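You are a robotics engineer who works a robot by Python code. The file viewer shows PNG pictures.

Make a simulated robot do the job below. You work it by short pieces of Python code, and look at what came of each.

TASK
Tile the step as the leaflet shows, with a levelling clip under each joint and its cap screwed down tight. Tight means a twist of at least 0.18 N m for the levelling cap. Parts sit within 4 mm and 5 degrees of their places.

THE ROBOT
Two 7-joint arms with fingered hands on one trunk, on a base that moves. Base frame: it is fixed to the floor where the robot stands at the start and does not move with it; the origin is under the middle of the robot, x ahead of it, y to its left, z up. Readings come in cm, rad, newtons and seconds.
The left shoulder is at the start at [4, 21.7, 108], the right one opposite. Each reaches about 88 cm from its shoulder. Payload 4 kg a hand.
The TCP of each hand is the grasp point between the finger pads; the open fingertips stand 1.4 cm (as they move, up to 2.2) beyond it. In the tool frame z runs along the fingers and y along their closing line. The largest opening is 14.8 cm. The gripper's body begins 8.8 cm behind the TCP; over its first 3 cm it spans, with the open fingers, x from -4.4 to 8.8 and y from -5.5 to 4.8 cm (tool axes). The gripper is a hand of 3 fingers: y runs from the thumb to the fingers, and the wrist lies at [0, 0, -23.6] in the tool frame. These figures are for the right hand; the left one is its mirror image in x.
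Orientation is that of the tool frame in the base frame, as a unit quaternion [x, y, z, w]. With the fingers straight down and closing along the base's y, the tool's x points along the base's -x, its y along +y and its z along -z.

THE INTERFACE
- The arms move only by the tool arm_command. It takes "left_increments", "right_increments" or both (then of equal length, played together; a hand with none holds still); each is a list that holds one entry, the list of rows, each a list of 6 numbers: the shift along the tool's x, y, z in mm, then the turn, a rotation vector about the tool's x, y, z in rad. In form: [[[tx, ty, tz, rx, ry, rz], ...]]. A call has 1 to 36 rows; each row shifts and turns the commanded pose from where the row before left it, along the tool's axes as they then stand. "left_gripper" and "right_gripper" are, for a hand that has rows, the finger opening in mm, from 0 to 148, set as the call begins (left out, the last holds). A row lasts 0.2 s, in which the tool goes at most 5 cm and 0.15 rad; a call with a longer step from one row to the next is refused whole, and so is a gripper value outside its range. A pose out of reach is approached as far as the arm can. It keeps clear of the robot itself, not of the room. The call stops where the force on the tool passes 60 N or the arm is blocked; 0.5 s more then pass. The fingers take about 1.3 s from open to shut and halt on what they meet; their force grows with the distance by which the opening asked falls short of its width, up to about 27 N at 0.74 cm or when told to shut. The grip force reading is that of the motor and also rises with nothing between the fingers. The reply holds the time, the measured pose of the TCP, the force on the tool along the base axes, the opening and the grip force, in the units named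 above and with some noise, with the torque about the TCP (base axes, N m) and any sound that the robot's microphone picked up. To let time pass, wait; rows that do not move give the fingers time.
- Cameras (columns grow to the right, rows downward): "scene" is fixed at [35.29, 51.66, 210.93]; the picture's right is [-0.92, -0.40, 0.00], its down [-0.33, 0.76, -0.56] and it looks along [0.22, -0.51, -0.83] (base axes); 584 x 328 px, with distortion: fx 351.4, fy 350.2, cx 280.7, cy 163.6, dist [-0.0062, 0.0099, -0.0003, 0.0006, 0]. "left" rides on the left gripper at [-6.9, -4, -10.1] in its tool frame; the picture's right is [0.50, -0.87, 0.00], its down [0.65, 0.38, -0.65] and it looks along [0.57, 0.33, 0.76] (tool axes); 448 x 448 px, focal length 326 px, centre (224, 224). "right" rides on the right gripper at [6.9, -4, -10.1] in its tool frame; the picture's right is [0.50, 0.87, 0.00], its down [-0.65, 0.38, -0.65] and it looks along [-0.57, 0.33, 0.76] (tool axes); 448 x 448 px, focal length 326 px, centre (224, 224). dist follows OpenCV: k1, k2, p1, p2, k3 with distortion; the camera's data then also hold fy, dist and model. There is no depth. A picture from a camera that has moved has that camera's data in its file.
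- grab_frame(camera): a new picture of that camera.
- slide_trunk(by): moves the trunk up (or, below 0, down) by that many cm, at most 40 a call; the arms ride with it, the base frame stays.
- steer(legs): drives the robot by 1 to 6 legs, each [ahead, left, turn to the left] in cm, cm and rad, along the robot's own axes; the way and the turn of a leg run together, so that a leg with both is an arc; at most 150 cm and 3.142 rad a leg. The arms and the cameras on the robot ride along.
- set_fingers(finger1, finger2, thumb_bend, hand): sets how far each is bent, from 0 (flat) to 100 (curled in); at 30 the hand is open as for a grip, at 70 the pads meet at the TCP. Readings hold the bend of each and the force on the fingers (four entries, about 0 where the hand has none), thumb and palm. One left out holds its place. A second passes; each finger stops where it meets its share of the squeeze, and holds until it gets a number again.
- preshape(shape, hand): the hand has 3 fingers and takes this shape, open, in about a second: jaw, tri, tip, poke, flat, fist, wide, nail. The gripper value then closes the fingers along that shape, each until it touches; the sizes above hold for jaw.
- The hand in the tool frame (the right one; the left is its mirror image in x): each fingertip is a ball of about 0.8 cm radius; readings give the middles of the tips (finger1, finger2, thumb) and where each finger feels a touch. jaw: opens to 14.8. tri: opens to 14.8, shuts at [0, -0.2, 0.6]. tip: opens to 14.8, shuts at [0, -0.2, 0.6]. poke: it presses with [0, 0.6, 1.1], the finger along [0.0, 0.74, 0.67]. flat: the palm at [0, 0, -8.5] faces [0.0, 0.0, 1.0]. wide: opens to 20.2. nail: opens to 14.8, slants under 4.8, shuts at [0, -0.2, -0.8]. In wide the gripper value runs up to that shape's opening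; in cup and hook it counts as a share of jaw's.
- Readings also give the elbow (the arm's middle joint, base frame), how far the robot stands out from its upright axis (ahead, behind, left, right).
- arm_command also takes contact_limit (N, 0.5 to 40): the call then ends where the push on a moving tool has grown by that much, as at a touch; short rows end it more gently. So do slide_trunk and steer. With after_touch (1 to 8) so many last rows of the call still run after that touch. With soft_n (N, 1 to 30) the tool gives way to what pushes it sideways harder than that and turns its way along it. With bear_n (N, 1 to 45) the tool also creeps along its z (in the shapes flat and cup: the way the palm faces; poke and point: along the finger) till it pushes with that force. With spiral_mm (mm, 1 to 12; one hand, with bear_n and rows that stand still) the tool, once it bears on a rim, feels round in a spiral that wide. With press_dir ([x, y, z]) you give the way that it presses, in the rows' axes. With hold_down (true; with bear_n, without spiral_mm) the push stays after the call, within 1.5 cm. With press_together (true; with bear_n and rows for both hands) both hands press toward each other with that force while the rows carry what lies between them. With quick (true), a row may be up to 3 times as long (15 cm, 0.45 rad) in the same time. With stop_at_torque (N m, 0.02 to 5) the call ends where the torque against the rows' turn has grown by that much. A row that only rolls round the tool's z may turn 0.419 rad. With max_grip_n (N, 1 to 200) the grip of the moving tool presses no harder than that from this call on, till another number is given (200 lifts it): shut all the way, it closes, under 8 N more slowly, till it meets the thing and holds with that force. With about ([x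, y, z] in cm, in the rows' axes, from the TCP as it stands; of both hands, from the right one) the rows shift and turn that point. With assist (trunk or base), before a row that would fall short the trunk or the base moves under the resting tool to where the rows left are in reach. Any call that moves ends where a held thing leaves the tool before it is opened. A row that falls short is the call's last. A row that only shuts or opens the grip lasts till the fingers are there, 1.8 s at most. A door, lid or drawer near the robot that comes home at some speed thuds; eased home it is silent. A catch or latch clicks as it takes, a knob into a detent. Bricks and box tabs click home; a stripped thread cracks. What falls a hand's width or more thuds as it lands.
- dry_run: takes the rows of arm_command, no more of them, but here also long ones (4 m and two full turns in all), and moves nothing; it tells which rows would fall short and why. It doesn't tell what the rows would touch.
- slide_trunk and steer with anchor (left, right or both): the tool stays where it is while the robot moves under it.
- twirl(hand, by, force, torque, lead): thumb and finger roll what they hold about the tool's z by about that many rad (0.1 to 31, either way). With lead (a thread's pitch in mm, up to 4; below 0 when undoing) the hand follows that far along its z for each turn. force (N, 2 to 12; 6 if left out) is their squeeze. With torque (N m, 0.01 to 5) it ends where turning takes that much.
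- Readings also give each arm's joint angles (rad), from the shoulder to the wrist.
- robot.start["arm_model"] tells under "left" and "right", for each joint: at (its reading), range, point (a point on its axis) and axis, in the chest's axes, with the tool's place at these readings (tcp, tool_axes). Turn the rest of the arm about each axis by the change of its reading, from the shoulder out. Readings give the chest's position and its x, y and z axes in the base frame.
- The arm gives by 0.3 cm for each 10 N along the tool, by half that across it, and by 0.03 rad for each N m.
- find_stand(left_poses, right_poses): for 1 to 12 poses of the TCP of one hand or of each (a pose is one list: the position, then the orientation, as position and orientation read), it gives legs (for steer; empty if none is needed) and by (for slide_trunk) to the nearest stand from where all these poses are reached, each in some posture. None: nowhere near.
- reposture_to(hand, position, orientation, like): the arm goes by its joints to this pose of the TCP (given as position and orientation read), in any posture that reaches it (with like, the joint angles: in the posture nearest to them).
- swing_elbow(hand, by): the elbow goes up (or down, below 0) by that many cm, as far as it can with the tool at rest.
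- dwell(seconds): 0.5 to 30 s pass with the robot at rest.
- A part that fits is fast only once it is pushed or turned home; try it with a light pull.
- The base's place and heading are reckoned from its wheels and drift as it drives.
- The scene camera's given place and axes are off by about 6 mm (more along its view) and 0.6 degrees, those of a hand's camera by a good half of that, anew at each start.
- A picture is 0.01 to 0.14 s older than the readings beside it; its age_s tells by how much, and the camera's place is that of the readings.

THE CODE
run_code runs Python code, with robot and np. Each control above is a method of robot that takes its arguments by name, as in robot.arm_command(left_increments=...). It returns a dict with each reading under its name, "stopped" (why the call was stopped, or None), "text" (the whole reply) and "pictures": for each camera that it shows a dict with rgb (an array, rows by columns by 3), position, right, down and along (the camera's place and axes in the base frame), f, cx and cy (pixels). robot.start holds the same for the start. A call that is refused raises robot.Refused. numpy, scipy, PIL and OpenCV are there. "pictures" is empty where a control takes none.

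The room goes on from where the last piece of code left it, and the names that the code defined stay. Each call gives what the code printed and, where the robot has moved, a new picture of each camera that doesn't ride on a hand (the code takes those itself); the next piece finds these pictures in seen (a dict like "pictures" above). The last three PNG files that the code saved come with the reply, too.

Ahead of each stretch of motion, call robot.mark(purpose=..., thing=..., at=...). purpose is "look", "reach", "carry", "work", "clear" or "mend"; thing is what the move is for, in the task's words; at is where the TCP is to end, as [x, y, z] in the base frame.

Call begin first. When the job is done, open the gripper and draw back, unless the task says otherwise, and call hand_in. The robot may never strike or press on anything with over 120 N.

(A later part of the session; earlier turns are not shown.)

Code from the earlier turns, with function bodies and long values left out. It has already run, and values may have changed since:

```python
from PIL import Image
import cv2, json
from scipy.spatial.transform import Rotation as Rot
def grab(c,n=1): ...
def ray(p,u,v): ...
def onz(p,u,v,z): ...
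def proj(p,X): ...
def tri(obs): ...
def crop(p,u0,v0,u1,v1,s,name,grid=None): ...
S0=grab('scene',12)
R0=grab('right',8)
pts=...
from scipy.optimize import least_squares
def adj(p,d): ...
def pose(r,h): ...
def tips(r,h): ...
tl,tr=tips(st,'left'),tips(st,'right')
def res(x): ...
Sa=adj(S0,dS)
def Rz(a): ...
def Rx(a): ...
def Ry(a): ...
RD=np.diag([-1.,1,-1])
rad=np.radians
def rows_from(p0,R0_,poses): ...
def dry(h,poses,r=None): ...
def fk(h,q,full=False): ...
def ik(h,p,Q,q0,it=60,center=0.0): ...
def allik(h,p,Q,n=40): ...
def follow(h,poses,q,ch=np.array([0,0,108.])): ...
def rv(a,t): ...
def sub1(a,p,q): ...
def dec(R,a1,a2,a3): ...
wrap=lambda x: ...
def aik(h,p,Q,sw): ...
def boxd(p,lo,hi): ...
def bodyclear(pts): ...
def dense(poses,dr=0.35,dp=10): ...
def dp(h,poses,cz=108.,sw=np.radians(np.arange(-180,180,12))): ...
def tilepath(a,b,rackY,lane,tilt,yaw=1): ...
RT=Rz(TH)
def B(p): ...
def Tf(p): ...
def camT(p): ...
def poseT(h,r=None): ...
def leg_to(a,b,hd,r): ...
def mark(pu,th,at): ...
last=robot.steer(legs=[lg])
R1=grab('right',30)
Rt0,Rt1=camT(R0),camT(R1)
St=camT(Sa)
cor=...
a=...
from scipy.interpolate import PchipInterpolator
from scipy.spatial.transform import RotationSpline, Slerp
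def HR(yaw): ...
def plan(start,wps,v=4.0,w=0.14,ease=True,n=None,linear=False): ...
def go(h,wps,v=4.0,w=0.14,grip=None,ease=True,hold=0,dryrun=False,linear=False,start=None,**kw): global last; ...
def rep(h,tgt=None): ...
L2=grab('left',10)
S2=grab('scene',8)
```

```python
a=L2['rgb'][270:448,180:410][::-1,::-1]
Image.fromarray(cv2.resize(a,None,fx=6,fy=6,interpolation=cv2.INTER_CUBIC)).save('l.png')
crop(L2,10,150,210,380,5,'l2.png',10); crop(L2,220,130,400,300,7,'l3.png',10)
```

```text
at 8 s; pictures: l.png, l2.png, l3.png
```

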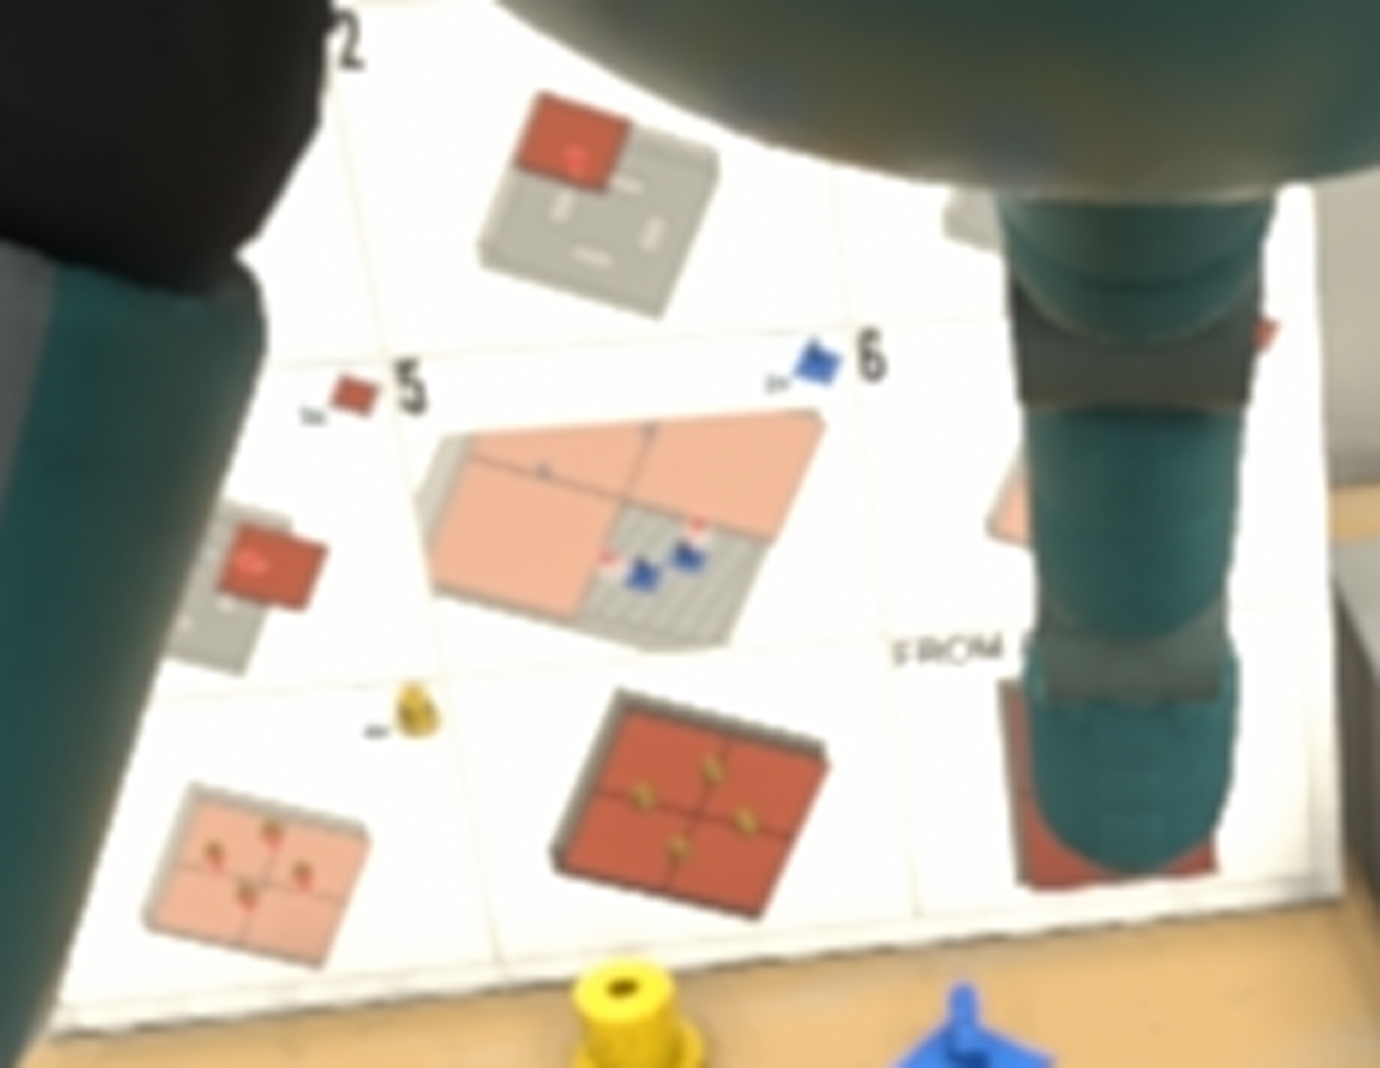

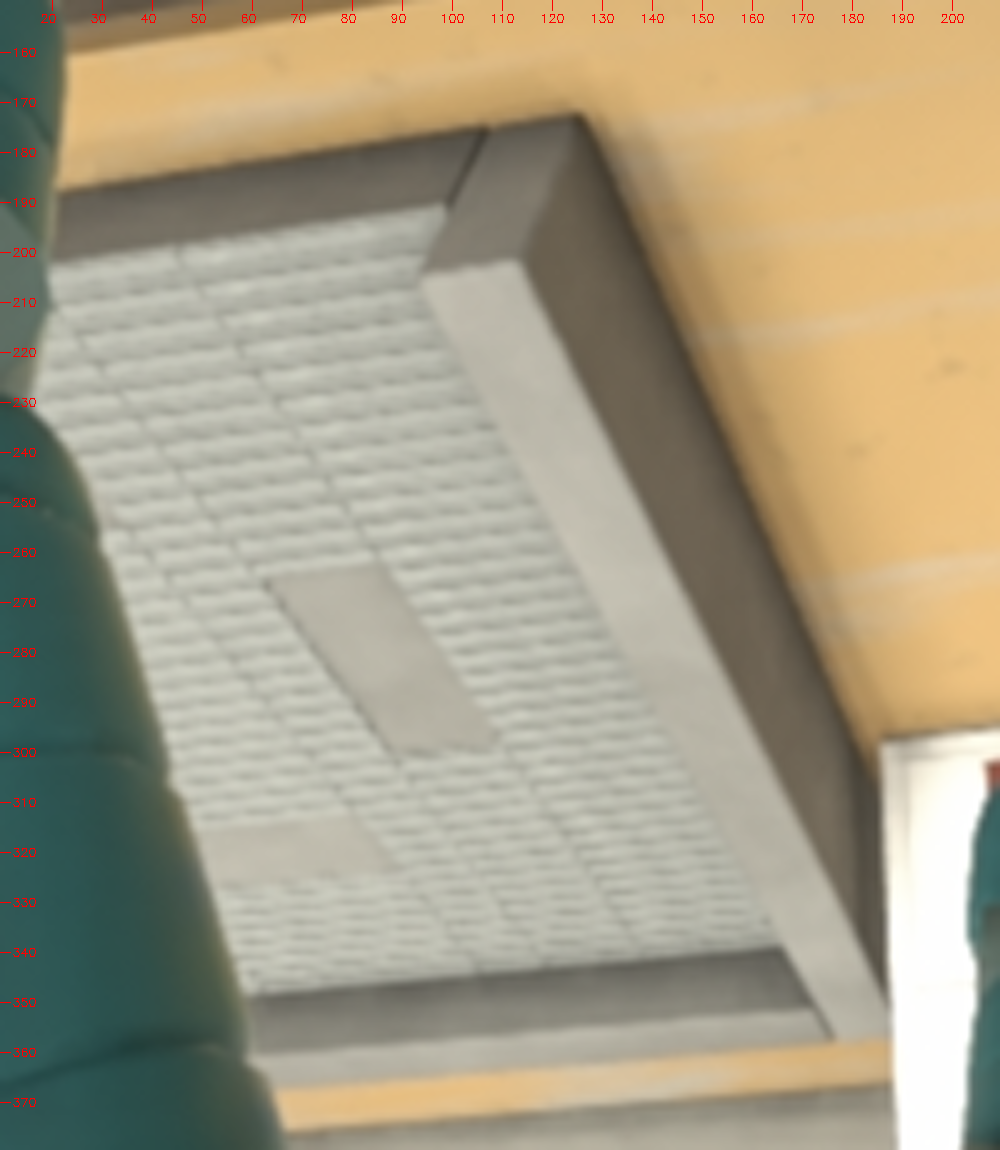

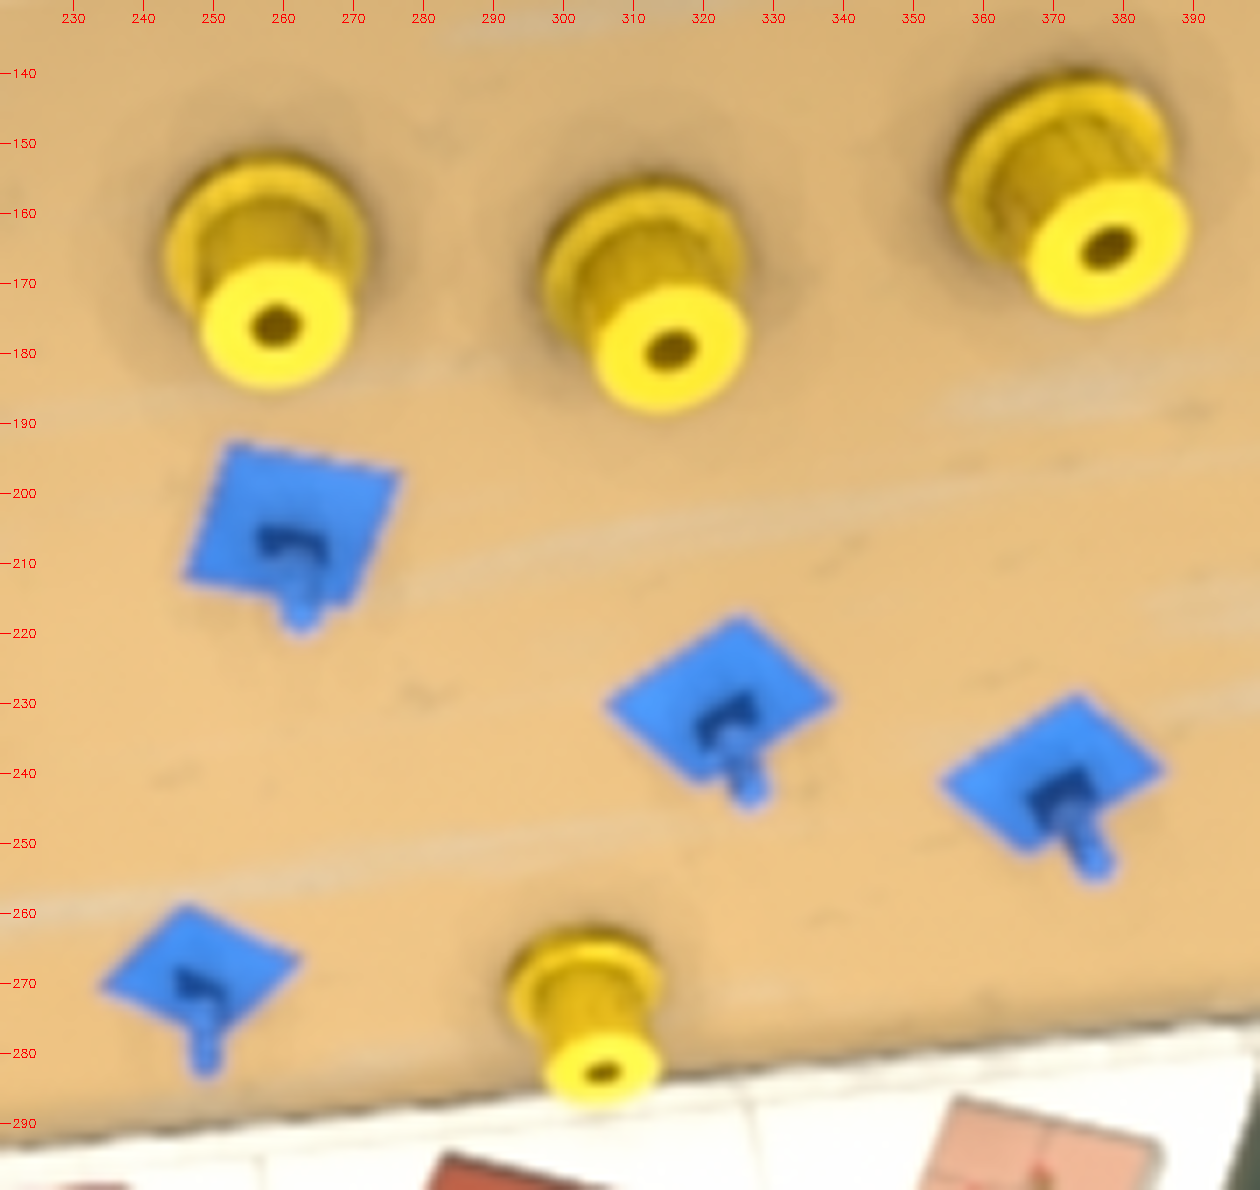

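```python
def stepP(g,name):
    x,y,yaw,zb,hb,hw,W,t,c,m,L,w=g
    D={'nr top':(W,W,0),'nr bot':(W,W,-hb),'in bed':(0,0,0),'in top':(0,0,hw),'out top':(-t,-t,hw),'nl in top':(W,0,hw),'nl out top':(W,-t,hw),'nl out bot':(W,-t,-hb),'nl bed':(W,0,0),'nl in bot':(W,0,-hb),'fr bed':(0,W,0),'fr in top':(0,W,hw),'fr out top':(-t,W,hw)}
    if name in D: u,v,z=D[name]
    else:
        pk,cn=name.split(); cu,cv,a,b={'L':(c,m,L,w),'R':(c,2*c-m,L,w),'F':(m,c,w,L),'N':(2*c-m,c,w,L)}[pk]
        u=cu+a*(1 if cn[0]=='n' else -1); v=cv+b*(1 if cn[1]=='r' else -1); z=0
    return np.array([x,y,zb])+Rz(yaw)@np.array([-u,-v,z])
OB={'R0':{'nr top':(73.8,33.5),'nr bot':(86,26),'in top':(142.5,326),'in bed':(145.8,313.5),'out top':(146,336.3),'nl in top':(288,234),'nl out top':(298,241.5),'nl bed':(285,221),'nl out bot':(291.5,214.5),
 'N fl':(175,201),'N nl':(194,186),'N fr':(123,162.5),'L fl':(160,264),'L nl':(196.5,236),'L fr':(143,252.5),'L nr':(177.5,223),'R nl':(92,161),'R fr':(32,184.5),'R fl':(58,200.5),'R nr':(64,141.5),'F nr':(67,222.5),'F fr':(55,235.5),'F nl':(117.5,252),'F fl':(105,262.5),
 'clipA':(246.8,304.3),'clipB':(307.8,284.5),'clipC':(307.3,314.5),'clipD':(312.7,333.8),'capA':(269.5,336.3),'capB':(342.5,281.5),'capC':(353.3,301),'capD':(375,314.7)},
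'R1':{'nr top':(249,203.5),'nr bot':(247.5,188.3),'in top':(293.8,372),'in bed':(293.3,361.5),'out top':(296,379.5),'fr bed':(156.5,321.3),'fr in top':(154,333),'fr out top':(150,338.7),'N fl':(318,283),'N nl':(333.5,272),'N fr':(278.5,266),'L fl':(305,324.7),'L nl':(336,302.7),'L fr':(291.5,320.5),'L nr':(323,296.5),'R nl':(256.3,271),'R fr':(211,291.5),'R nr':(236,264),'F nl':(272,323),'F fl':(261,331.5),
 't1 ft':(95,346.8),'t1 nt':(143.3,267.3),'t1 nb':(165.8,171.7),'t2 ft':(62.5,338.8),'t2 nt':(102.5,252.7),'t2 nb':(138,159),'t3 nt':(56.7,237.3),'t3 nb':(108.3,144.8),'t4 nb':(77.5,130.2)},
'L2':{'nl out bot':(125.5,172),'nl in bot':(107,175),'nl bed':(98.5,190.3),'nl in top':(93.5,203.7),'nl out top':(114,201.3),'in bed':(165.5,339),'in top':(171.5,351),'L nr':(62,265),'L nl':(86,261.5),'L fl':(110.5,298.5),'L fr':(89,301.5),'F nl':(80,313),'F fl':(90,323.5),
 'clipA':(248,268.3),'clipB':(261.3,204.8),'clipC':(322.2,230),'clipD':(369.8,240.3),'capA':(305.6,282.8),'capB':(258.8,176.1),'capC':(315.3,179.5),'capD':(377.7,164.8)},
'S':{'fr out top':(282,97),'fr in top':(286,99.5),'nl out top':(297.5,200),'nl out bot':(296.5,208),'nr top':(351.3,141.8),'in top':(234,149),'L fr':(277,152.5),'L fl':(271,157.5),'L nl':(289,170),'L nr':(295,164),'R fl':(299.5,130.5),'R fr':(305,125),'F nr':(289,131),'F fr':(282.5,126),
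 't1 ft':(330.5,76.6),'t1 nt':(368.2,94.8),'t2 ft':(336.3,71.2),'t2 nt':(373.7,89),'t3 ft':(341.5,65.4),'t3 nt':(379,83.6),'t4 ft':(347,60.2),'t4 nt':(384.3,77.8),
 **{k:pts[k][0] for k in pts if k[:3] in('cli','cap')}}}
def mount(p,d):   # offsets in the camera's own axes
    A=np.c_[p['right'],p['down'],p['along']]; return adj(p,np.r_[A@d[:3],A@d[3:]])
def drift(p,o,c=np.array([0,0,0.])):
    q=dict(p); R=Rz(o[2]); q['position']=R@(p['position']-c)+c+np.r_[o[:2],0]
    for k in ['right','down','along']: q[k]=R@p[k]
    return q
parts=['clipA','clipB','clipC','clipD','capA','capB','capC','capD']
def unpack(x): return dict(g=x[:12],dR=x[12:18],dL=x[18:24],dS=x[24:30],od=x[30:33],xy=x[33:49].reshape(8,2),hcap=x[49],rack=x[50:56])
def point(u,name):
    g=u['g']; zt=g[3]-g[4]
    if name in parts: return np.r_[u['xy'][parts.index(name)],zt+(u['hcap'] if name[1]=='a' else 0.2)]
    if name[0]=='t' and name[1].isdigit():
        x,y,yaw,pit,T,lean=u['rack']; i=int(name[1])-1
        return np.array([x,y,zt])+Rz(yaw)@np.array([T/2*(1 if name[3]=='f' else -1),-pit*i+lean*(name[4]=='b'),T*(name[4]=='t')])
    return stepP(g,name)
Lt2=camT(L2); St0=camT(S0)
S1tips=[(Tf(tl[0]),(277.7,199.6)),(Tf(tr[1]),(350.2,127.3)),(Tf(tr[0]),(390.6,140))]
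def cams(u): return {'R0':drift(mount(Rt0,u['dR']),u['od']),'R1':mount(Rt1,u['dR']),'L2':mount(Lt2,u['dL']),'S':drift(mount(St0,u['dS']),u['od'])}
def res2(x):
    u=unpack(x); C=cams(u); o=[u['dR'][:3]/0.25,u['dR'][3:]/0.005,u['dL'][:3]/0.25,u['dL'][3:]/0.005,u['dS'][:3]/0.6,u['dS'][3:]/0.01,u['od']/[0.5,0.5,0.015]]
    for k,ob in OB.items():
        o.append((proj(C[k],[point(u,n) for n in ob])-np.array(list(ob.values()))).ravel()/0.6)
    for P,uv in S1tips: o.append((proj(mount(St0,u['dS']),P)[0]-uv)/0.7)
    return np.concatenate(o)
x0=np.r_[97,3.5,0,84,4,2.5,39,3,19.5,10,5,2.2,np.zeros(21),81,20,66.7,24,73.5,33.7,77,41.6,83,30,59,24,61,31.6,60,39.6,3.3,71,-49,0,4.7,20,0]
sol=least_squares(res2,x0,loss='soft_l1'); U=unpack(sol.x); print(sol.cost,len(sol.fun))
np.set_printoptions(precision=3)
for k,v in U.items(): print(k,v)
cov=np.linalg.inv(sol.jac.T@sol.jac); print('sd',np.sqrt(np.diag(cov))[[0,1,2,3,6,50,51,52]])
C=cams(U)
for k,ob in OB.items():
    e=proj(C[k],[point(U,n) for n in ob])-np.array(list(ob.values())); print(k,e.std(),[(n,x.round(1)) for n,x in zip(ob,e) if abs(x).max()>1.2])
```

```text
72.76799449994444 251
g [96.335  2.609 -0.002 83.851  4.004  2.943 38.139  2.837 20.203 10.002  4.952  2.09 ]
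dR [ 0.169 -0.308 -0.224 -0.002  0.002  0.003]
dL [-0.078  0.027  0.031  0.002  0.009  0.001]
dS [ 0.152  0.368 -0.22   0.004 -0.017  0.006]
od [ 0.483 -0.29  -0.001]
xy [[81.713 20.177]
 [67.394 24.026]
 [74.267 33.476]
 [78.121 41.532]
 [83.539 30.062]
 [59.989 24.141]
 [61.807 31.531]
 [60.922 39.469]]
hcap 3.4397206184050138
rack [ 71.788 -48.551   0.003   4.693  20.253   0.01 ]
sd [0.33  0.279 0.003 0.326 0.185 0.247 0.302 0.005]
R0 0.4456453373030929 [('nl in top', array([-0.4, -1.4]))]
R1 0.5278806777424765 [('N fl', array([1.2, 0.4])), ('L nr', array([-2.2,  0.1]))]
L2 1.4191187605984514 [('in bed', array([ 8.8, -1.1])), ('in top', array([1.2, 0.2]))]
S 0.5164664947304718 [('nr top', array([ 1.4, -0.4]))]
at 8 s; pictures: none, as the robot has not moved
```

```python
np.set_printoptions(precision=2)
TILT=rad(25); Rp=Ry(-TILT)@RD
def chest(r=None):
    r=r or last; return Tf(r['chest position']),RT.T@np.array(r['chest axes']).T
def fkT(h,q):
    c,A=chest(); p,Q,P,_=fk(h,q,True); return c+A@p,A@Q,c+P@A.T
def ikT(h,p,Q,sw):
    c,A=chest(); return aik(h,A.T@(np.array(p)-c),A.T@Q,np.radians(sw))
q0=np.array(last['right_joint angles'])
for pre in [(66,-49.5,110),(60,-52,112)]:
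  for q,mg,s,E,W in ikT('right',pre,Rp,[60,75,90,105]):
    if q[1]<1.5 and q[5]<0:
        path=[fkT('right',q0+(q-q0)*t) for t in np.linspace(0,1,11)]
        print(pre,q,round(np.degrees(s))); print(np.array([p[0] for p in path]).T.round(0))
```

```text
(66, -49.5, 110) [ 1.75  0.68 -1.03  1.19  2.09 -2.31 -0.3 ] 60
[[ 40.  45.  49.  50.  51.  53.  58.  65.  69.  69.  66.]
 [-50. -52. -57. -66. -78. -88. -90. -83. -71. -59. -49.]
 [115. 120. 128. 135. 136. 130. 120. 111. 106. 106. 110.]]
(66, -49.5, 110) [ 1.9   0.73 -1.36  1.19  2.14 -2.06 -0.43] 75
[[ 40.  44.  48.  49.  51.  54.  60.  66.  70.  70.  66.]
 [-50. -52. -57. -67. -78. -86. -88. -81. -70. -58. -49.]
 [115. 119. 126. 132. 133. 127. 118. 110. 106. 106. 110.]]
(66, -49.5, 110) [ 2.08  0.73 -1.71  1.19  2.22 -1.82 -0.54] 90
[[ 40.  43.  47.  49.  51.  55.  62.  68.  72.  70.  66.]
 [-50. -53. -58. -67. -78. -85. -85. -78. -67. -56. -49.]
 [115. 119. 125. 130. 130. 124. 116. 109. 106. 106. 110.]]
(66, -49.5, 110) [ 2.24  0.7  -2.04  1.19  2.34 -1.6  -0.67] 105
[[ 40.  43.  46.  48.  52.  57.  65.  71.  73.  71.  66.]
 [-50. -53. -59. -68. -77. -82. -81. -73. -63. -54. -49.]
 [115. 119. 124. 127. 126. 120. 112. 107. 104. 106. 110.]]
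(60, -52, 112) [ 1.79  0.84 -1.04  1.41  2.31 -2.45 -0.12] 60
[[ 40.  45.  48.  49.  50.  51.  56.  61.  63.  63.  60.]
 [-50. -51. -55. -63. -75. -85. -87. -81. -70. -60. -52.]
 [115. 120. 128. 136. 138. 133. 123. 114. 109. 109. 112.]]
(60, -52, 112) [ 2.    0.89 -1.42  1.41  2.28 -2.13 -0.31] 75
[[ 40.  44.  47.  48.  49.  52.  57.  63.  65.  64.  60.]
 [-50. -52. -56. -64. -75. -83. -85. -79. -69. -59. -52.]
 [115. 119. 127. 133. 135. 130. 122. 114. 110. 109. 112.]]
(60, -52, 112) [ 2.24  0.88 -1.82  1.41  2.31 -1.85 -0.47] 90
[[ 40.  43.  45.  47.  49.  53.  59.  65.  67.  65.  60.]
 [-50. -52. -57. -65. -75. -82. -82. -76. -66. -57. -52.]
 [115. 119. 125. 131. 131. 127. 119. 113. 109. 109. 112.]]
(60, -52, 112) [ 2.44  0.82 -2.19  1.41  2.39 -1.6  -0.63] 105
[[ 40.  42.  44.  47.  50.  55.  62.  68.  69.  66.  60.]
 [-50. -53. -58. -66. -74. -79. -78. -71. -61. -55. -52.]
 [115. 119. 124. 128. 127. 122. 116. 111. 108. 109. 112.]]
at 8 s; pictures: none, as the robot has not moved
```

```python
def quatB(R): return [float(x) for x in Rot.from_matrix(RT@R).as_quat()]
mark('reach','first tile',[61,-51,112])
try:
    last=robot.reposture_to(hand='right',position=[float(x) for x in B([61,-51,112])],orientation=quatB(Rp),like=[2.0,0.88,-1.42,1.38,2.26,-2.11,-0.33]); rep('right',(np.array([61,-51,112]),Rp))
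    R2=grab('right',10); crop(R2,0,0,448,448,3,'r.png',20)
except robot.Refused as e: print(e)
```

```text
t14.7 right p[ 61.1  -50.95 112.07] F[ 0.03 -0.1   0.3 ] M[ 0.02  0.01 -0.01] gap 14.81 grip 0.1 ff[0.0, 0.0, 0.1, 0.1, 0.0, 0.1] q[ 2.01  0.86 -1.44  1.39  2.27 -2.1  -0.32] stopped=None err[0.1  0.05 0.07] [-0.002, 0.001, 0.004]
at 15 s; pictures: scene, r.png
```

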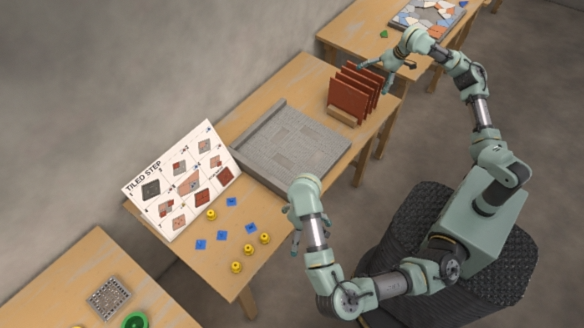

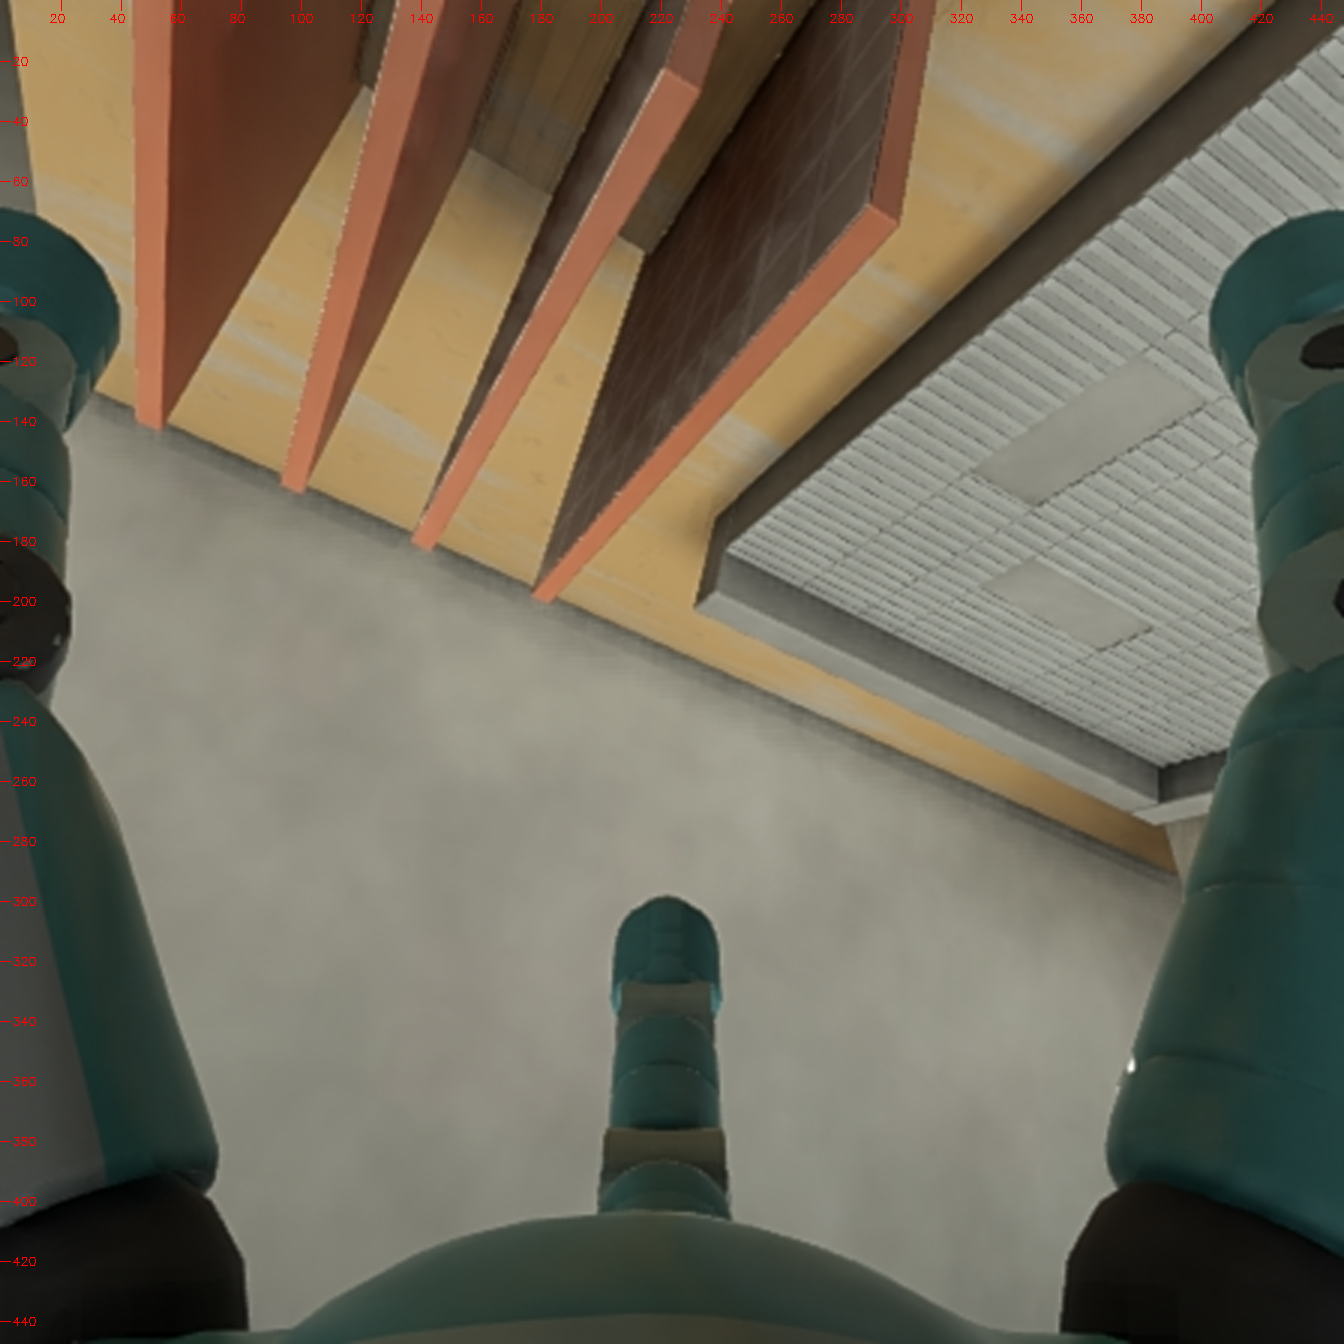

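```python
R2=grab('right',30); Rt2=camT(R2)
def ortho(p,O,U_,V_,w,h,s,gain=1,off=0):
    a,b=np.meshgrid((np.arange(int(w*s))+.5)/s,(np.arange(int(h*s))+.5)/s)
    X=np.array(O)+a[...,None]*np.array(U_)+b[...,None]*np.array(V_)
    uv=proj(p,X.reshape(-1,3)).reshape(*a.shape,2).astype(np.float32)
    im=cv2.remap(p['f32'],uv[...,0],uv[...,1],cv2.INTER_CUBIC)
    return np.clip((im-off)*gain,0,255).astype(np.uint8)
c=mount(Rt2,U['dR'])
Image.fromarray(ortho(c,[60,-48.95,102],[1,0,0],[0,0,-1],24,24,40,2.6,20)).save('r.png')
a=np.clip((R2['f32'][0:210,130:320]-20)*2.0,0,255).astype(np.uint8)
Image.fromarray(cv2.resize(a,None,fx=6,fy=6,interpolation=cv2.INTER_CUBIC)).save('r2.png')
print('right face',R2['f32'][60:70,228:238].mean((0,1)),R2['f32'][100:110,215:225].mean((0,1)),'left face',R2['f32'][20:30,75:85].mean((0,1)),'edge',R2['f32'][60:70,47:53].mean((0,1)))
print('leaflet',L2['f32'][303:308,280:286].mean((0,1)),R0['f32'][325:330,190:194].mean((0,1)),S0['f32'][172:176,221:224].mean((0,1)),'scene left face',S0['f32'][95:100,340:346].mean((0,1)))
```

```text
right face [41.4  26.98 16.28] [56.47 38.49 27.51] left face [83.61 45.34 29.48] edge [184.17 115.57  82.32]
leaflet [192.47 101.84  74.93] [126.67  68.6   52.59] [133.1   73.97  56.47] scene left face [106.94  51.24  31.52]
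at 15 s; pictures: r.png, r2.png
```

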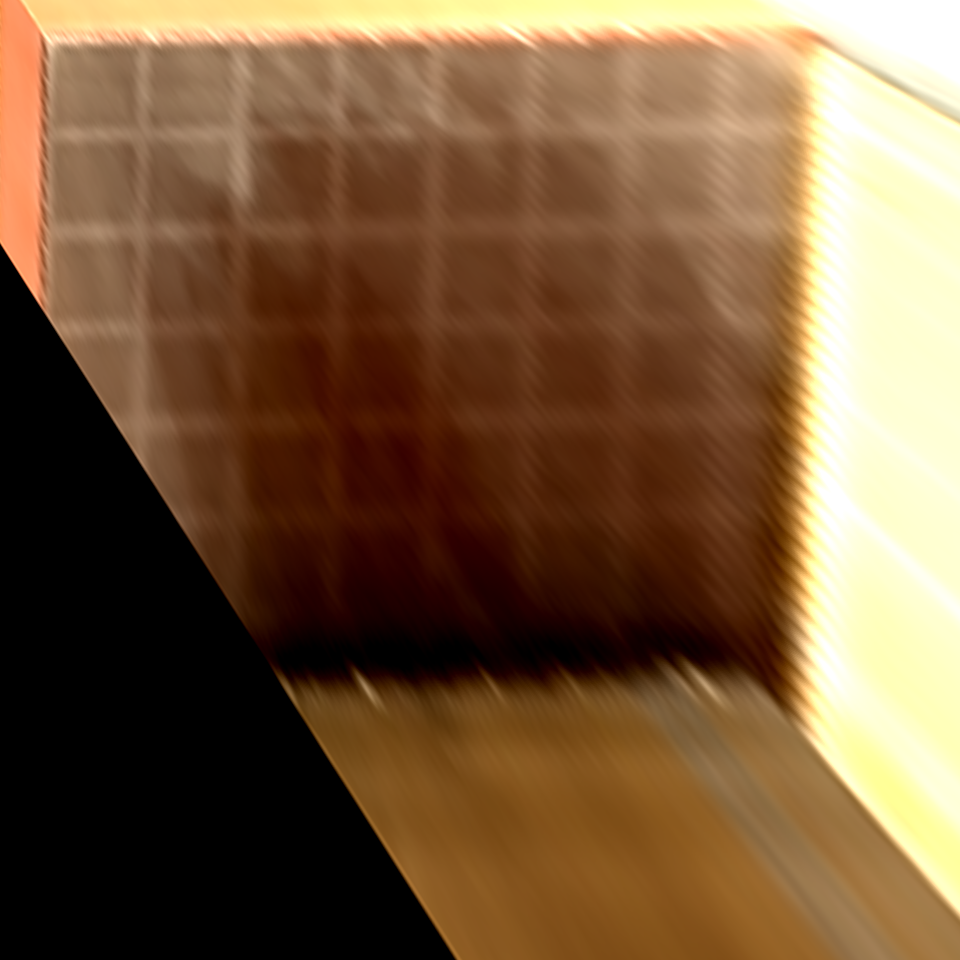

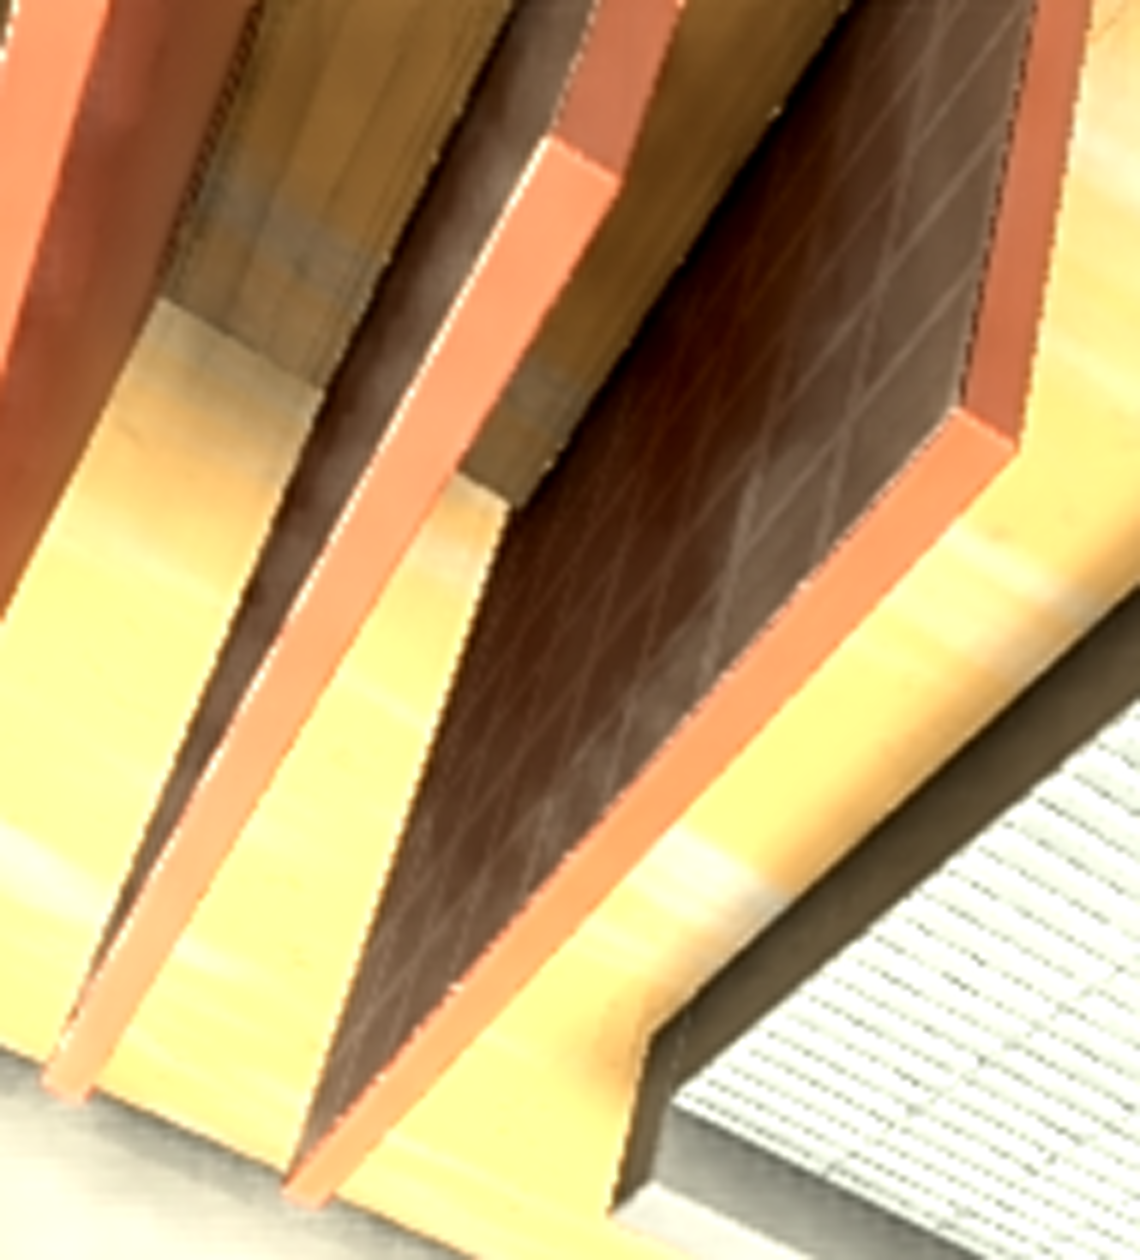

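```python
OB['L2'].pop('in bed',None)
OB['R2']={'t1 nt':(294.3,70.7),'t1 ft':(180.3,199.3),'t2 nt':(226.7,25.8),'t2 ft':(140,181.7),'t3 ft':(97,163),'t4 ft':(49.5,142),'fr bed':(241,182),'fr out top':(231,201),'fr in top':(237,195),'in top':(385.5,267),'in bed':(385.7,254.7),'R fr':(323.5,156),'R fl':(345,167.5),'R nl':(404,132),'F nr':(344,185),'F fr':(327,194.5),'F nl':(383,209),'F fl':(366,216)}
def cams(u): return {'R0':drift(mount(Rt0,u['dR']),u['od']),'R1':mount(Rt1,u['dR']),'R2':mount(Rt2,u['dR']),'L2':mount(Lt2,u['dL']),'S':drift(mount(St0,u['dS']),u['od'])}
sol=least_squares(res2,sol.x,loss='soft_l1'); U=unpack(sol.x); print(sol.cost,len(sol.fun))
np.set_printoptions(precision=3)
for k in ['g','dR','dL','od','rack']: print(k,U[k])
cov=np.linalg.inv(sol.jac.T@sol.jac); print('sd',np.sqrt(np.diag(cov))[[0,1,2,3,6,50,51,52]])
C=cams(U); np.set_printoptions(precision=2)
e=proj(C['R2'],[point(U,n) for n in OB['R2']])-np.array(list(OB['R2'].values())); print(e.T)
zt=U['g'][3]-U['g'][4]
print('table edge',[onz(C['R1'],*uv,zt) for uv in [(0,32),(290,188)]],[onz(C['L2'],*uv,zt) for uv in [(23,160.5),(400,97)]])
def laypath(rx,ry,lane,zb=84.0,far=73.2,depth=2.8,top=100.0):
    Rv=Rz(-np.pi/2)@Rp; off=np.array([0,0,20-depth])
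    P=[(np.array([rx-1,ry,104.]),Rp),(np.array([rx,ry,top-depth]),Rp),(np.array([rx,ry,top-depth+5.5]),Rp)]
    P.append((np.array([64,ry*0.62+lane*0.38,104.5]),Rz(-np.pi/4)@Rp))
    for t,x,z in [(20,64,2.5),(35,68,1.3),(50,far,0.9),(65,far,0.7),(78,far,0.6),(90,far,0.45)]:
        t=rad(t); P.append((np.array([x,lane,zb+z])+Ry(-t)@off,Ry(-t)@Rv))
    P.append((P[-1][0]-[4.7,0,0],P[-1][1]))
    return P
P=laypath(71.8,-48.5,-8)
def dryT(h,P):
    s=poseT(h); print(robot.dry_run(**{h+'_increments':[rows_from(*s,P)]})['text'])
dryT('right',P); dryT('right',laypath(71.8,-57.9,-28.5))
r=dp('right',[(p-[2,-15,0],R) for p,R in P]); print(r[0])
for x in r[1]: print(*x)
```

```text
80.33446375525496 285
g [95.323  2.96   0.003 84.419  3.964  2.905 37.877  2.776 20.1    9.991  4.906  2.067]
dR [ 0.607 -0.211 -0.353 -0.003  0.006 -0.003]
dL [-0.18  -0.271 -0.527  0.001  0.009 -0.001]
od [ 0.358 -0.187 -0.004]
rack [ 71.229 -47.906   0.013   4.651  20.174  -0.021]
sd [0.274 0.255 0.002 0.341 0.19  0.195 0.338 0.002]
[[-0.26 -0.28 -0.13  0.32  0.01  0.09  0.1  -0.36  1.02  0.31  0.    0.24 -0.81 -1.46 -0.3  -1.29  2.21 -0.18]
 [-0.22 -0.27 -0.15 -0.18 -0.59 -0.5   0.38  0.35  0.6  -0.12 -0.01 -0.28  0.31  1.09 -0.22 -0.02 -0.66  0.17]]
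table edge [array([ 53.34, -72.98,  80.45]), array([ 53.93, -29.09,  80.45])] [array([53.33, -7.67, 80.45]), array([53.07, 42.16, 80.45])]
right hand would fall short: row 9, 10, 11 (row 9: joint 2, 7 at its end (1 is at the shoulder); short by 3.3 cm and 0.175 rad; the last pose is in reach with the trunk moved by -5.0 cm; with assist the robot looks for a place from which the rows are in reach)
right fingertips at the last pose, as now bent (base frame): [[52.4, -16.7, 88.6], [43.1, -27.4, 88.5], [47.7, -22.0, 76.2]]
right hand would fall short: row 8, 9, 10, 11 (row 8: joint 7 at its end (1 is at the shoulder); short by 0.9 cm and 0.052 rad; another posture of the arm reaches the last pose; with assist the robot looks for a place from which the rows are in reach)
right fingertips at the last pose, as now bent (base frame): [[46.7, -36.4, 88.5], [37.4, -47.1, 88.5], [42.1, -41.8, 76.2]]
-9.0
[ 1.74  0.63 -1.26  1.04  1.94 -1.93 -0.57] [ 34.31 -40.92 114.24] 20.374405035510343 72.0
[ 1.6   0.65 -1.23  1.09  1.82 -1.81 -0.61] [ 34.49 -41.52 109.98] 20.682311528330658 72.0
[ 1.72  0.61 -1.26  1.    1.91 -1.9  -0.61] [ 34.83 -40.28 113.62] 20.20361814609024 72.0
[ 1.82  0.59 -1.47  1.22  1.97 -1.93 -0.08] [ 34.71 -39.47 116.27] 19.821799521995786 84.0
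[ 1.94  0.49 -1.67  1.3   2.09 -1.99  0.38] [ 35.25 -36.21 119.91] 18.528641611571707 96.00000000000001
[ 1.92  0.36 -1.61  1.29  2.24 -2.26  0.89] [ 36.88 -31.61 120.24] 17.08146554823283 96.00000000000001
[ 2.    0.17 -1.75  1.29  2.3  -2.17  1.29] [ 37.17 -24.99 122.82] 14.686901406687262 108.0
[ 1.96 -0.04 -1.7   1.16  2.37 -2.32  1.75] [ 37.55 -17.05 121.61] 12.4015672013398 108.0
[ 1.85 -0.31 -1.49  0.86  2.4  -2.67  2.25] [ 36.26  -7.46 117.56] 10.144673858805362 96.00000000000001
[ 1.87 -0.24 -1.69  1.22  2.16 -2.37  2.38] [ 37.16 -10.14 118.02] 10.864614262756742 108.0
[ 1.65 -0.22 -1.62  1.36  1.88 -2.6   2.68] [ 38.72 -10.8  110.85] 11.703333389160383 96.00000000000001
[ 0.78 -0.4  -0.94  1.53  1.3   2.54  2.92] [28.06 -5.16 86.02] 0.0 24.000000000000004
[ 0.52 -0.4  -0.93  1.52 -0.49 -2.03  1.61] [21.54 -5.19 80.48] 0.0 12.000000000000002
[ 0.43 -0.34 -0.99  1.39  1.2   1.85 -2.48] [19.42 -6.88 78.33] 0.0 12.000000000000002
[ 0.25 -0.38 -0.96  1.51 -0.98 -1.75  1.71] [13.72 -5.74 76.52] 0.0 0.0
at 15 s; pictures: scene
```

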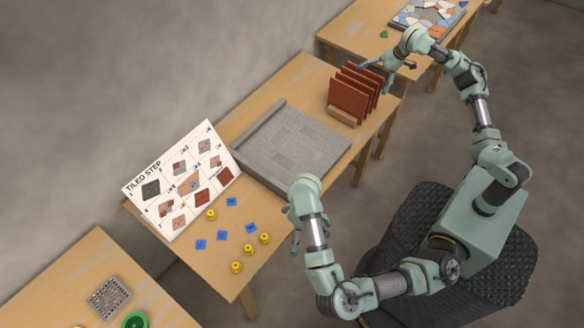

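```python
import time
def laypath2(rx,ry,lane,tilt,zb=84.2,far=73.0,depth=2.8,top=100.2,lift=5.0):
    Rp=Ry(-rad(tilt))@RD; Rv=Rz(-np.pi/2)@Rp; off=np.array([0,0,20-depth])
    P=[(np.array([rx,ry,top-depth]),Rp),(np.array([rx,ry,top-depth+lift]),Rp)]
    P.append((np.array([62,ry*0.62+lane*0.38,104]),Rz(-np.pi/4)@Rp))
    for t,x,z in [(25,63,2.0),(45,69,1.0),(65,far,0.7),(78,far,0.6),(90,far,0.45)]:
        t=rad(t); P.append((np.array([x,lane,zb+z])+Ry(-t)@off,Ry(-t)@Rv))
    P.append((P[-1][0]-[4.7,0,0],P[-1][1]))
    return P
def tob(P,a,b,hd): M=Rz(-rad(hd)); return [(M@(p-[a,b,0]),M@R) for p,R in P]
def endscore(P,cz):
    out=[]
    for p,Q in P:
        C=[c for c in aik('right',p-[0,0,cz],Q,np.radians(np.arange(0,140,10))) if c[0][5]<0 and c[0][1]<1.57 and c[0][6]>-0.5]
        if not C: out.append(None); continue
        sc=[min(c[1],(bodyclear(np.linspace(c[3],c[4],5))-4)/10) for c in C]; i=np.argmax(sc); out.append((round(sc[i],2),C[i][0].round(1).tolist()))
    return out
t0=time.time()
for tilt in (25,15,5,-10,-25):
  for a,b,hd,cz in [(2,-15,0,108),(2,-15,0,100),(2,-15,0,92),(2,-15,15,108)]:
    print(tilt,(a,b,hd,cz),[endscore(tob(laypath2(71.5,-48,l,tilt)[-1:],a,b,hd),cz)[0] for l in (-8,-28.5)])
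print(time.time()-t0)
```

```text
25 (2, -15, 0, 108) [(np.float64(-0.06), [0.6, -0.2, -1.4, 1.5, 0.0, -2.6, 2.4]), (np.float64(0.08), [0.6, 0.3, -1.3, 2.1, -0.0, -2.5, 2.2])]
25 (2, -15, 0, 100) [(np.float64(0.12), [0.7, -0.3, -1.3, 1.7, 0.1, -2.7, 2.3]), (np.float64(0.11), [0.7, 0.3, -1.2, 2.3, 0.2, -2.8, 2.2])]
25 (2, -15, 0, 92) [(np.float64(0.03), [0.7, -0.4, -1.1, 1.8, -0.2, -2.5, 1.8]), (np.float64(0.14), [0.7, 0.1, -1.0, 2.4, 0.2, -2.7, 1.8])]
25 (2, -15, 15, 108) [(np.float64(-0.11), [0.5, -0.1, -1.2, 1.7, -0.2, -2.6, 2.2]), (np.float64(-0.01), [0.4, 0.5, -1.2, 2.3, 0.1, -2.8, 2.4])]
15 (2, -15, 0, 108) [(np.float64(0.08), [0.7, -0.1, -1.5, 1.7, 0.1, -2.6, 2.4]), (np.float64(0.03), [0.5, 0.4, -1.3, 2.2, -0.2, -2.1, 2.0])]
15 (2, -15, 0, 100) [(np.float64(0.08), [0.8, -0.1, -1.4, 1.8, 0.3, -2.8, 2.3]), (np.float64(0.03), [0.6, 0.4, -1.2, 2.4, 0.0, -2.3, 1.9])]
15 (2, -15, 0, 92) [(np.float64(0.15), [0.8, -0.2, -1.2, 1.9, 0.1, -2.6, 1.9]), (np.float64(0.03), [0.6, 0.1, -0.8, 2.5, -0.1, -2.2, 1.3])]
15 (2, -15, 15, 108) [(np.float64(0.07), [0.6, 0.1, -1.3, 1.9, -0.0, -2.6, 2.3]), (np.float64(-0.07), [0.1, 0.4, -0.7, 2.3, -0.6, -1.8, 1.6])]
5 (2, -15, 0, 108) [(np.float64(-0.04), [0.7, -0.0, -1.5, 1.8, -0.1, -2.3, 2.1]), (np.float64(-0.03), [0.3, 0.5, -1.0, 2.3, -0.5, -1.6, 1.6])]
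5 (2, -15, 0, 100) [(np.float64(-0.04), [0.7, -0.1, -1.3, 2.0, -0.1, -2.2, 1.8]), (np.float64(-0.03), [0.4, 0.4, -0.9, 2.5, -0.2, -1.8, 1.5])]
5 (2, -15, 0, 92) [(np.float64(0.23), [0.9, -0.1, -1.3, 2.1, 0.3, -2.6, 2.0]), None]
5 (2, -15, 15, 108) [(np.float64(0.08), [0.7, 0.2, -1.4, 2.0, 0.0, -2.5, 2.3]), (np.float64(-0.08), [-0.2, 0.3, -0.4, 2.4, -0.6, -1.2, 1.3])]
-10 (2, -15, 0, 108) [(np.float64(-0.01), [0.7, 0.2, -1.5, 2.0, -0.3, -1.8, 1.9]), (np.float64(0.2), [0.0, 0.4, -0.5, 2.3, -0.3, -0.9, 1.0])]
-10 (2, -15, 0, 100) [(np.float64(-0.01), [0.6, 0.1, -1.3, 2.2, -0.2, -1.8, 1.6]), (np.float64(0.01), [0.1, 0.1, -0.3, 2.5, 0.2, -1.1, 0.5])]
-10 (2, -15, 0, 92) [(np.float64(0.25), [0.9, 0.0, -1.3, 2.3, 0.2, -2.2, 1.7]), None]
-10 (2, -15, 15, 108) [(np.float64(-0.02), [0.7, 0.4, -1.5, 2.2, -0.1, -2.2, 2.2]), (np.float64(0.07), [-0.3, 0.1, 0.0, 2.4, -0.0, -0.7, 0.4])]
-25 (2, -15, 0, 108) [(np.float64(0.17), [0.9, 0.3, -1.7, 2.1, -0.2, -1.6, 2.0]), (np.float64(0.24), [-0.1, 0.1, -0.0, 2.3, 0.9, -0.8, -0.2])]
-25 (2, -15, 0, 100) [(np.float64(0.17), [0.7, 0.3, -1.3, 2.3, -0.1, -1.5, 1.5]), (np.float64(0.06), [0.1, 0.0, 0.1, 2.5, 0.9, -1.2, -0.0])]
-25 (2, -15, 0, 92) [(np.float64(0.16), [0.7, 0.1, -1.0, 2.4, 0.2, -1.7, 1.3]), None]
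-25 (2, -15, 15, 108) [(np.float64(0.0), [0.4, 0.5, -1.2, 2.2, -0.4, -1.5, 1.7]), (np.float64(0.11), [-0.3, 0.0, 0.3, 2.4, 1.0, -0.8, -0.4])]
0.6326093673706055
at 15 s; pictures: none, as the robot has not moved
```

```python
def shifted(P,a,b,dz=0): return [(p-np.array([a-2,b+15,dz]),R) for p,R in P]
def test(ry,lane,tilt,pick,lay):
    P=laypath2(71.5,ry,lane,tilt)
    Q=shifted(P[:2],*pick)+shifted(P[3:],*lay)
    Q=Q[:2]+[((Q[1][0]+Q[2][0])/2+[0,0,2],Rz(-np.pi/4)@Q[1][1])]+Q[2:]
    t=robot.dry_run(right_increments=[rows_from(*poseT('right'),Q)])['text'].split('\n')[0]
    print(ry,lane,tilt,pick,lay,t[:150])
for lay in [(-4,-15,0),(-4,-8,0),(-4,-8,-6),(2,-15,-8),(-8,-8,0)]:
    test(-48,-8,25,(2,-15,0),lay)
for lay in [(-3,-15,0),(2,-15,0),(-3,-15,-6)]:
    for tilt in (0,-20):
        test(-52.6,-8,tilt,(26,-15,0),lay); test(-62,-28.5,tilt,(26,-15,0),lay)
```

```text
-48 -8 25 (2, -15, 0) (-4, -15, 0) every row is in reach
-48 -8 25 (2, -15, 0) (-4, -8, 0) every row is in reach
-48 -8 25 (2, -15, 0) (-4, -8, -6) right hand would fall short: row 7, 8, 9 (row 7: joint 7 at its end (1 is at the shoulder); short by 1.0 cm and 0.052 rad; another posture of the arm 
-48 -8 25 (2, -15, 0) (2, -15, -8) right hand would fall short: row 7, 8, 9 (row 7: the arm would meet the robot's body; short by 2.7 cm and 0.14 rad; another posture of the arm reaches
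-48 -8 25 (2, -15, 0) (-8, -8, 0) every row is in reach
-52.6 -8 0 (26, -15, 0) (-3, -15, 0) every row is in reach
-62 -28.5 0 (26, -15, 0) (-3, -15, 0) every row is in reach
-52.6 -8 -20 (26, -15, 0) (-3, -15, 0) right hand would fall short: row 1, 2, 3, 4 (row 1: joint 5 at its end (1 is at the shoulder); short by 2.1 cm and 0.087 rad; another posture of the a
-62 -28.5 -20 (26, -15, 0) (-3, -15, 0) right hand would fall short: row 1, 2, 3, 4 (row 1: joint 5 at its end (1 is at the shoulder); short by 1.8 cm and 0.07 rad; another posture of the ar
-52.6 -8 0 (26, -15, 0) (2, -15, 0) every row is in reach
-62 -28.5 0 (26, -15, 0) (2, -15, 0) every row is in reach
-52.6 -8 -20 (26, -15, 0) (2, -15, 0) right hand would fall short: row 1, 2, 3, 4 (row 1: joint 5 at its end (1 is at the shoulder); short by 2.1 cm and 0.087 rad; another posture of the a
-62 -28.5 -20 (26, -15, 0) (2, -15, 0) right hand would fall short: row 1, 2, 3, 4 (row 1: joint 5 at its end (1 is at the shoulder); short by 1.8 cm and 0.07 rad; another posture of the ar
-52.6 -8 0 (26, -15, 0) (-3, -15, -6) every row is in reach
-62 -28.5 0 (26, -15, 0) (-3, -15, -6) every row is in reach
-52.6 -8 -20 (26, -15, 0) (-3, -15, -6) right hand would fall short: row 1, 2, 3, 4 (row 1: joint 5 at its end (1 is at the shoulder); short by 2.1 cm and 0.087 rad; another posture of the a
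-62 -28.5 -20 (26, -15, 0) (-3, -15, -6) right hand would fall short: row 1, 2, 3, 4 (row 1: joint 5 at its end (1 is at the shoulder); short by 1.8 cm and 0.07 rad; another posture of the ar
at 15 s; pictures: scene
```

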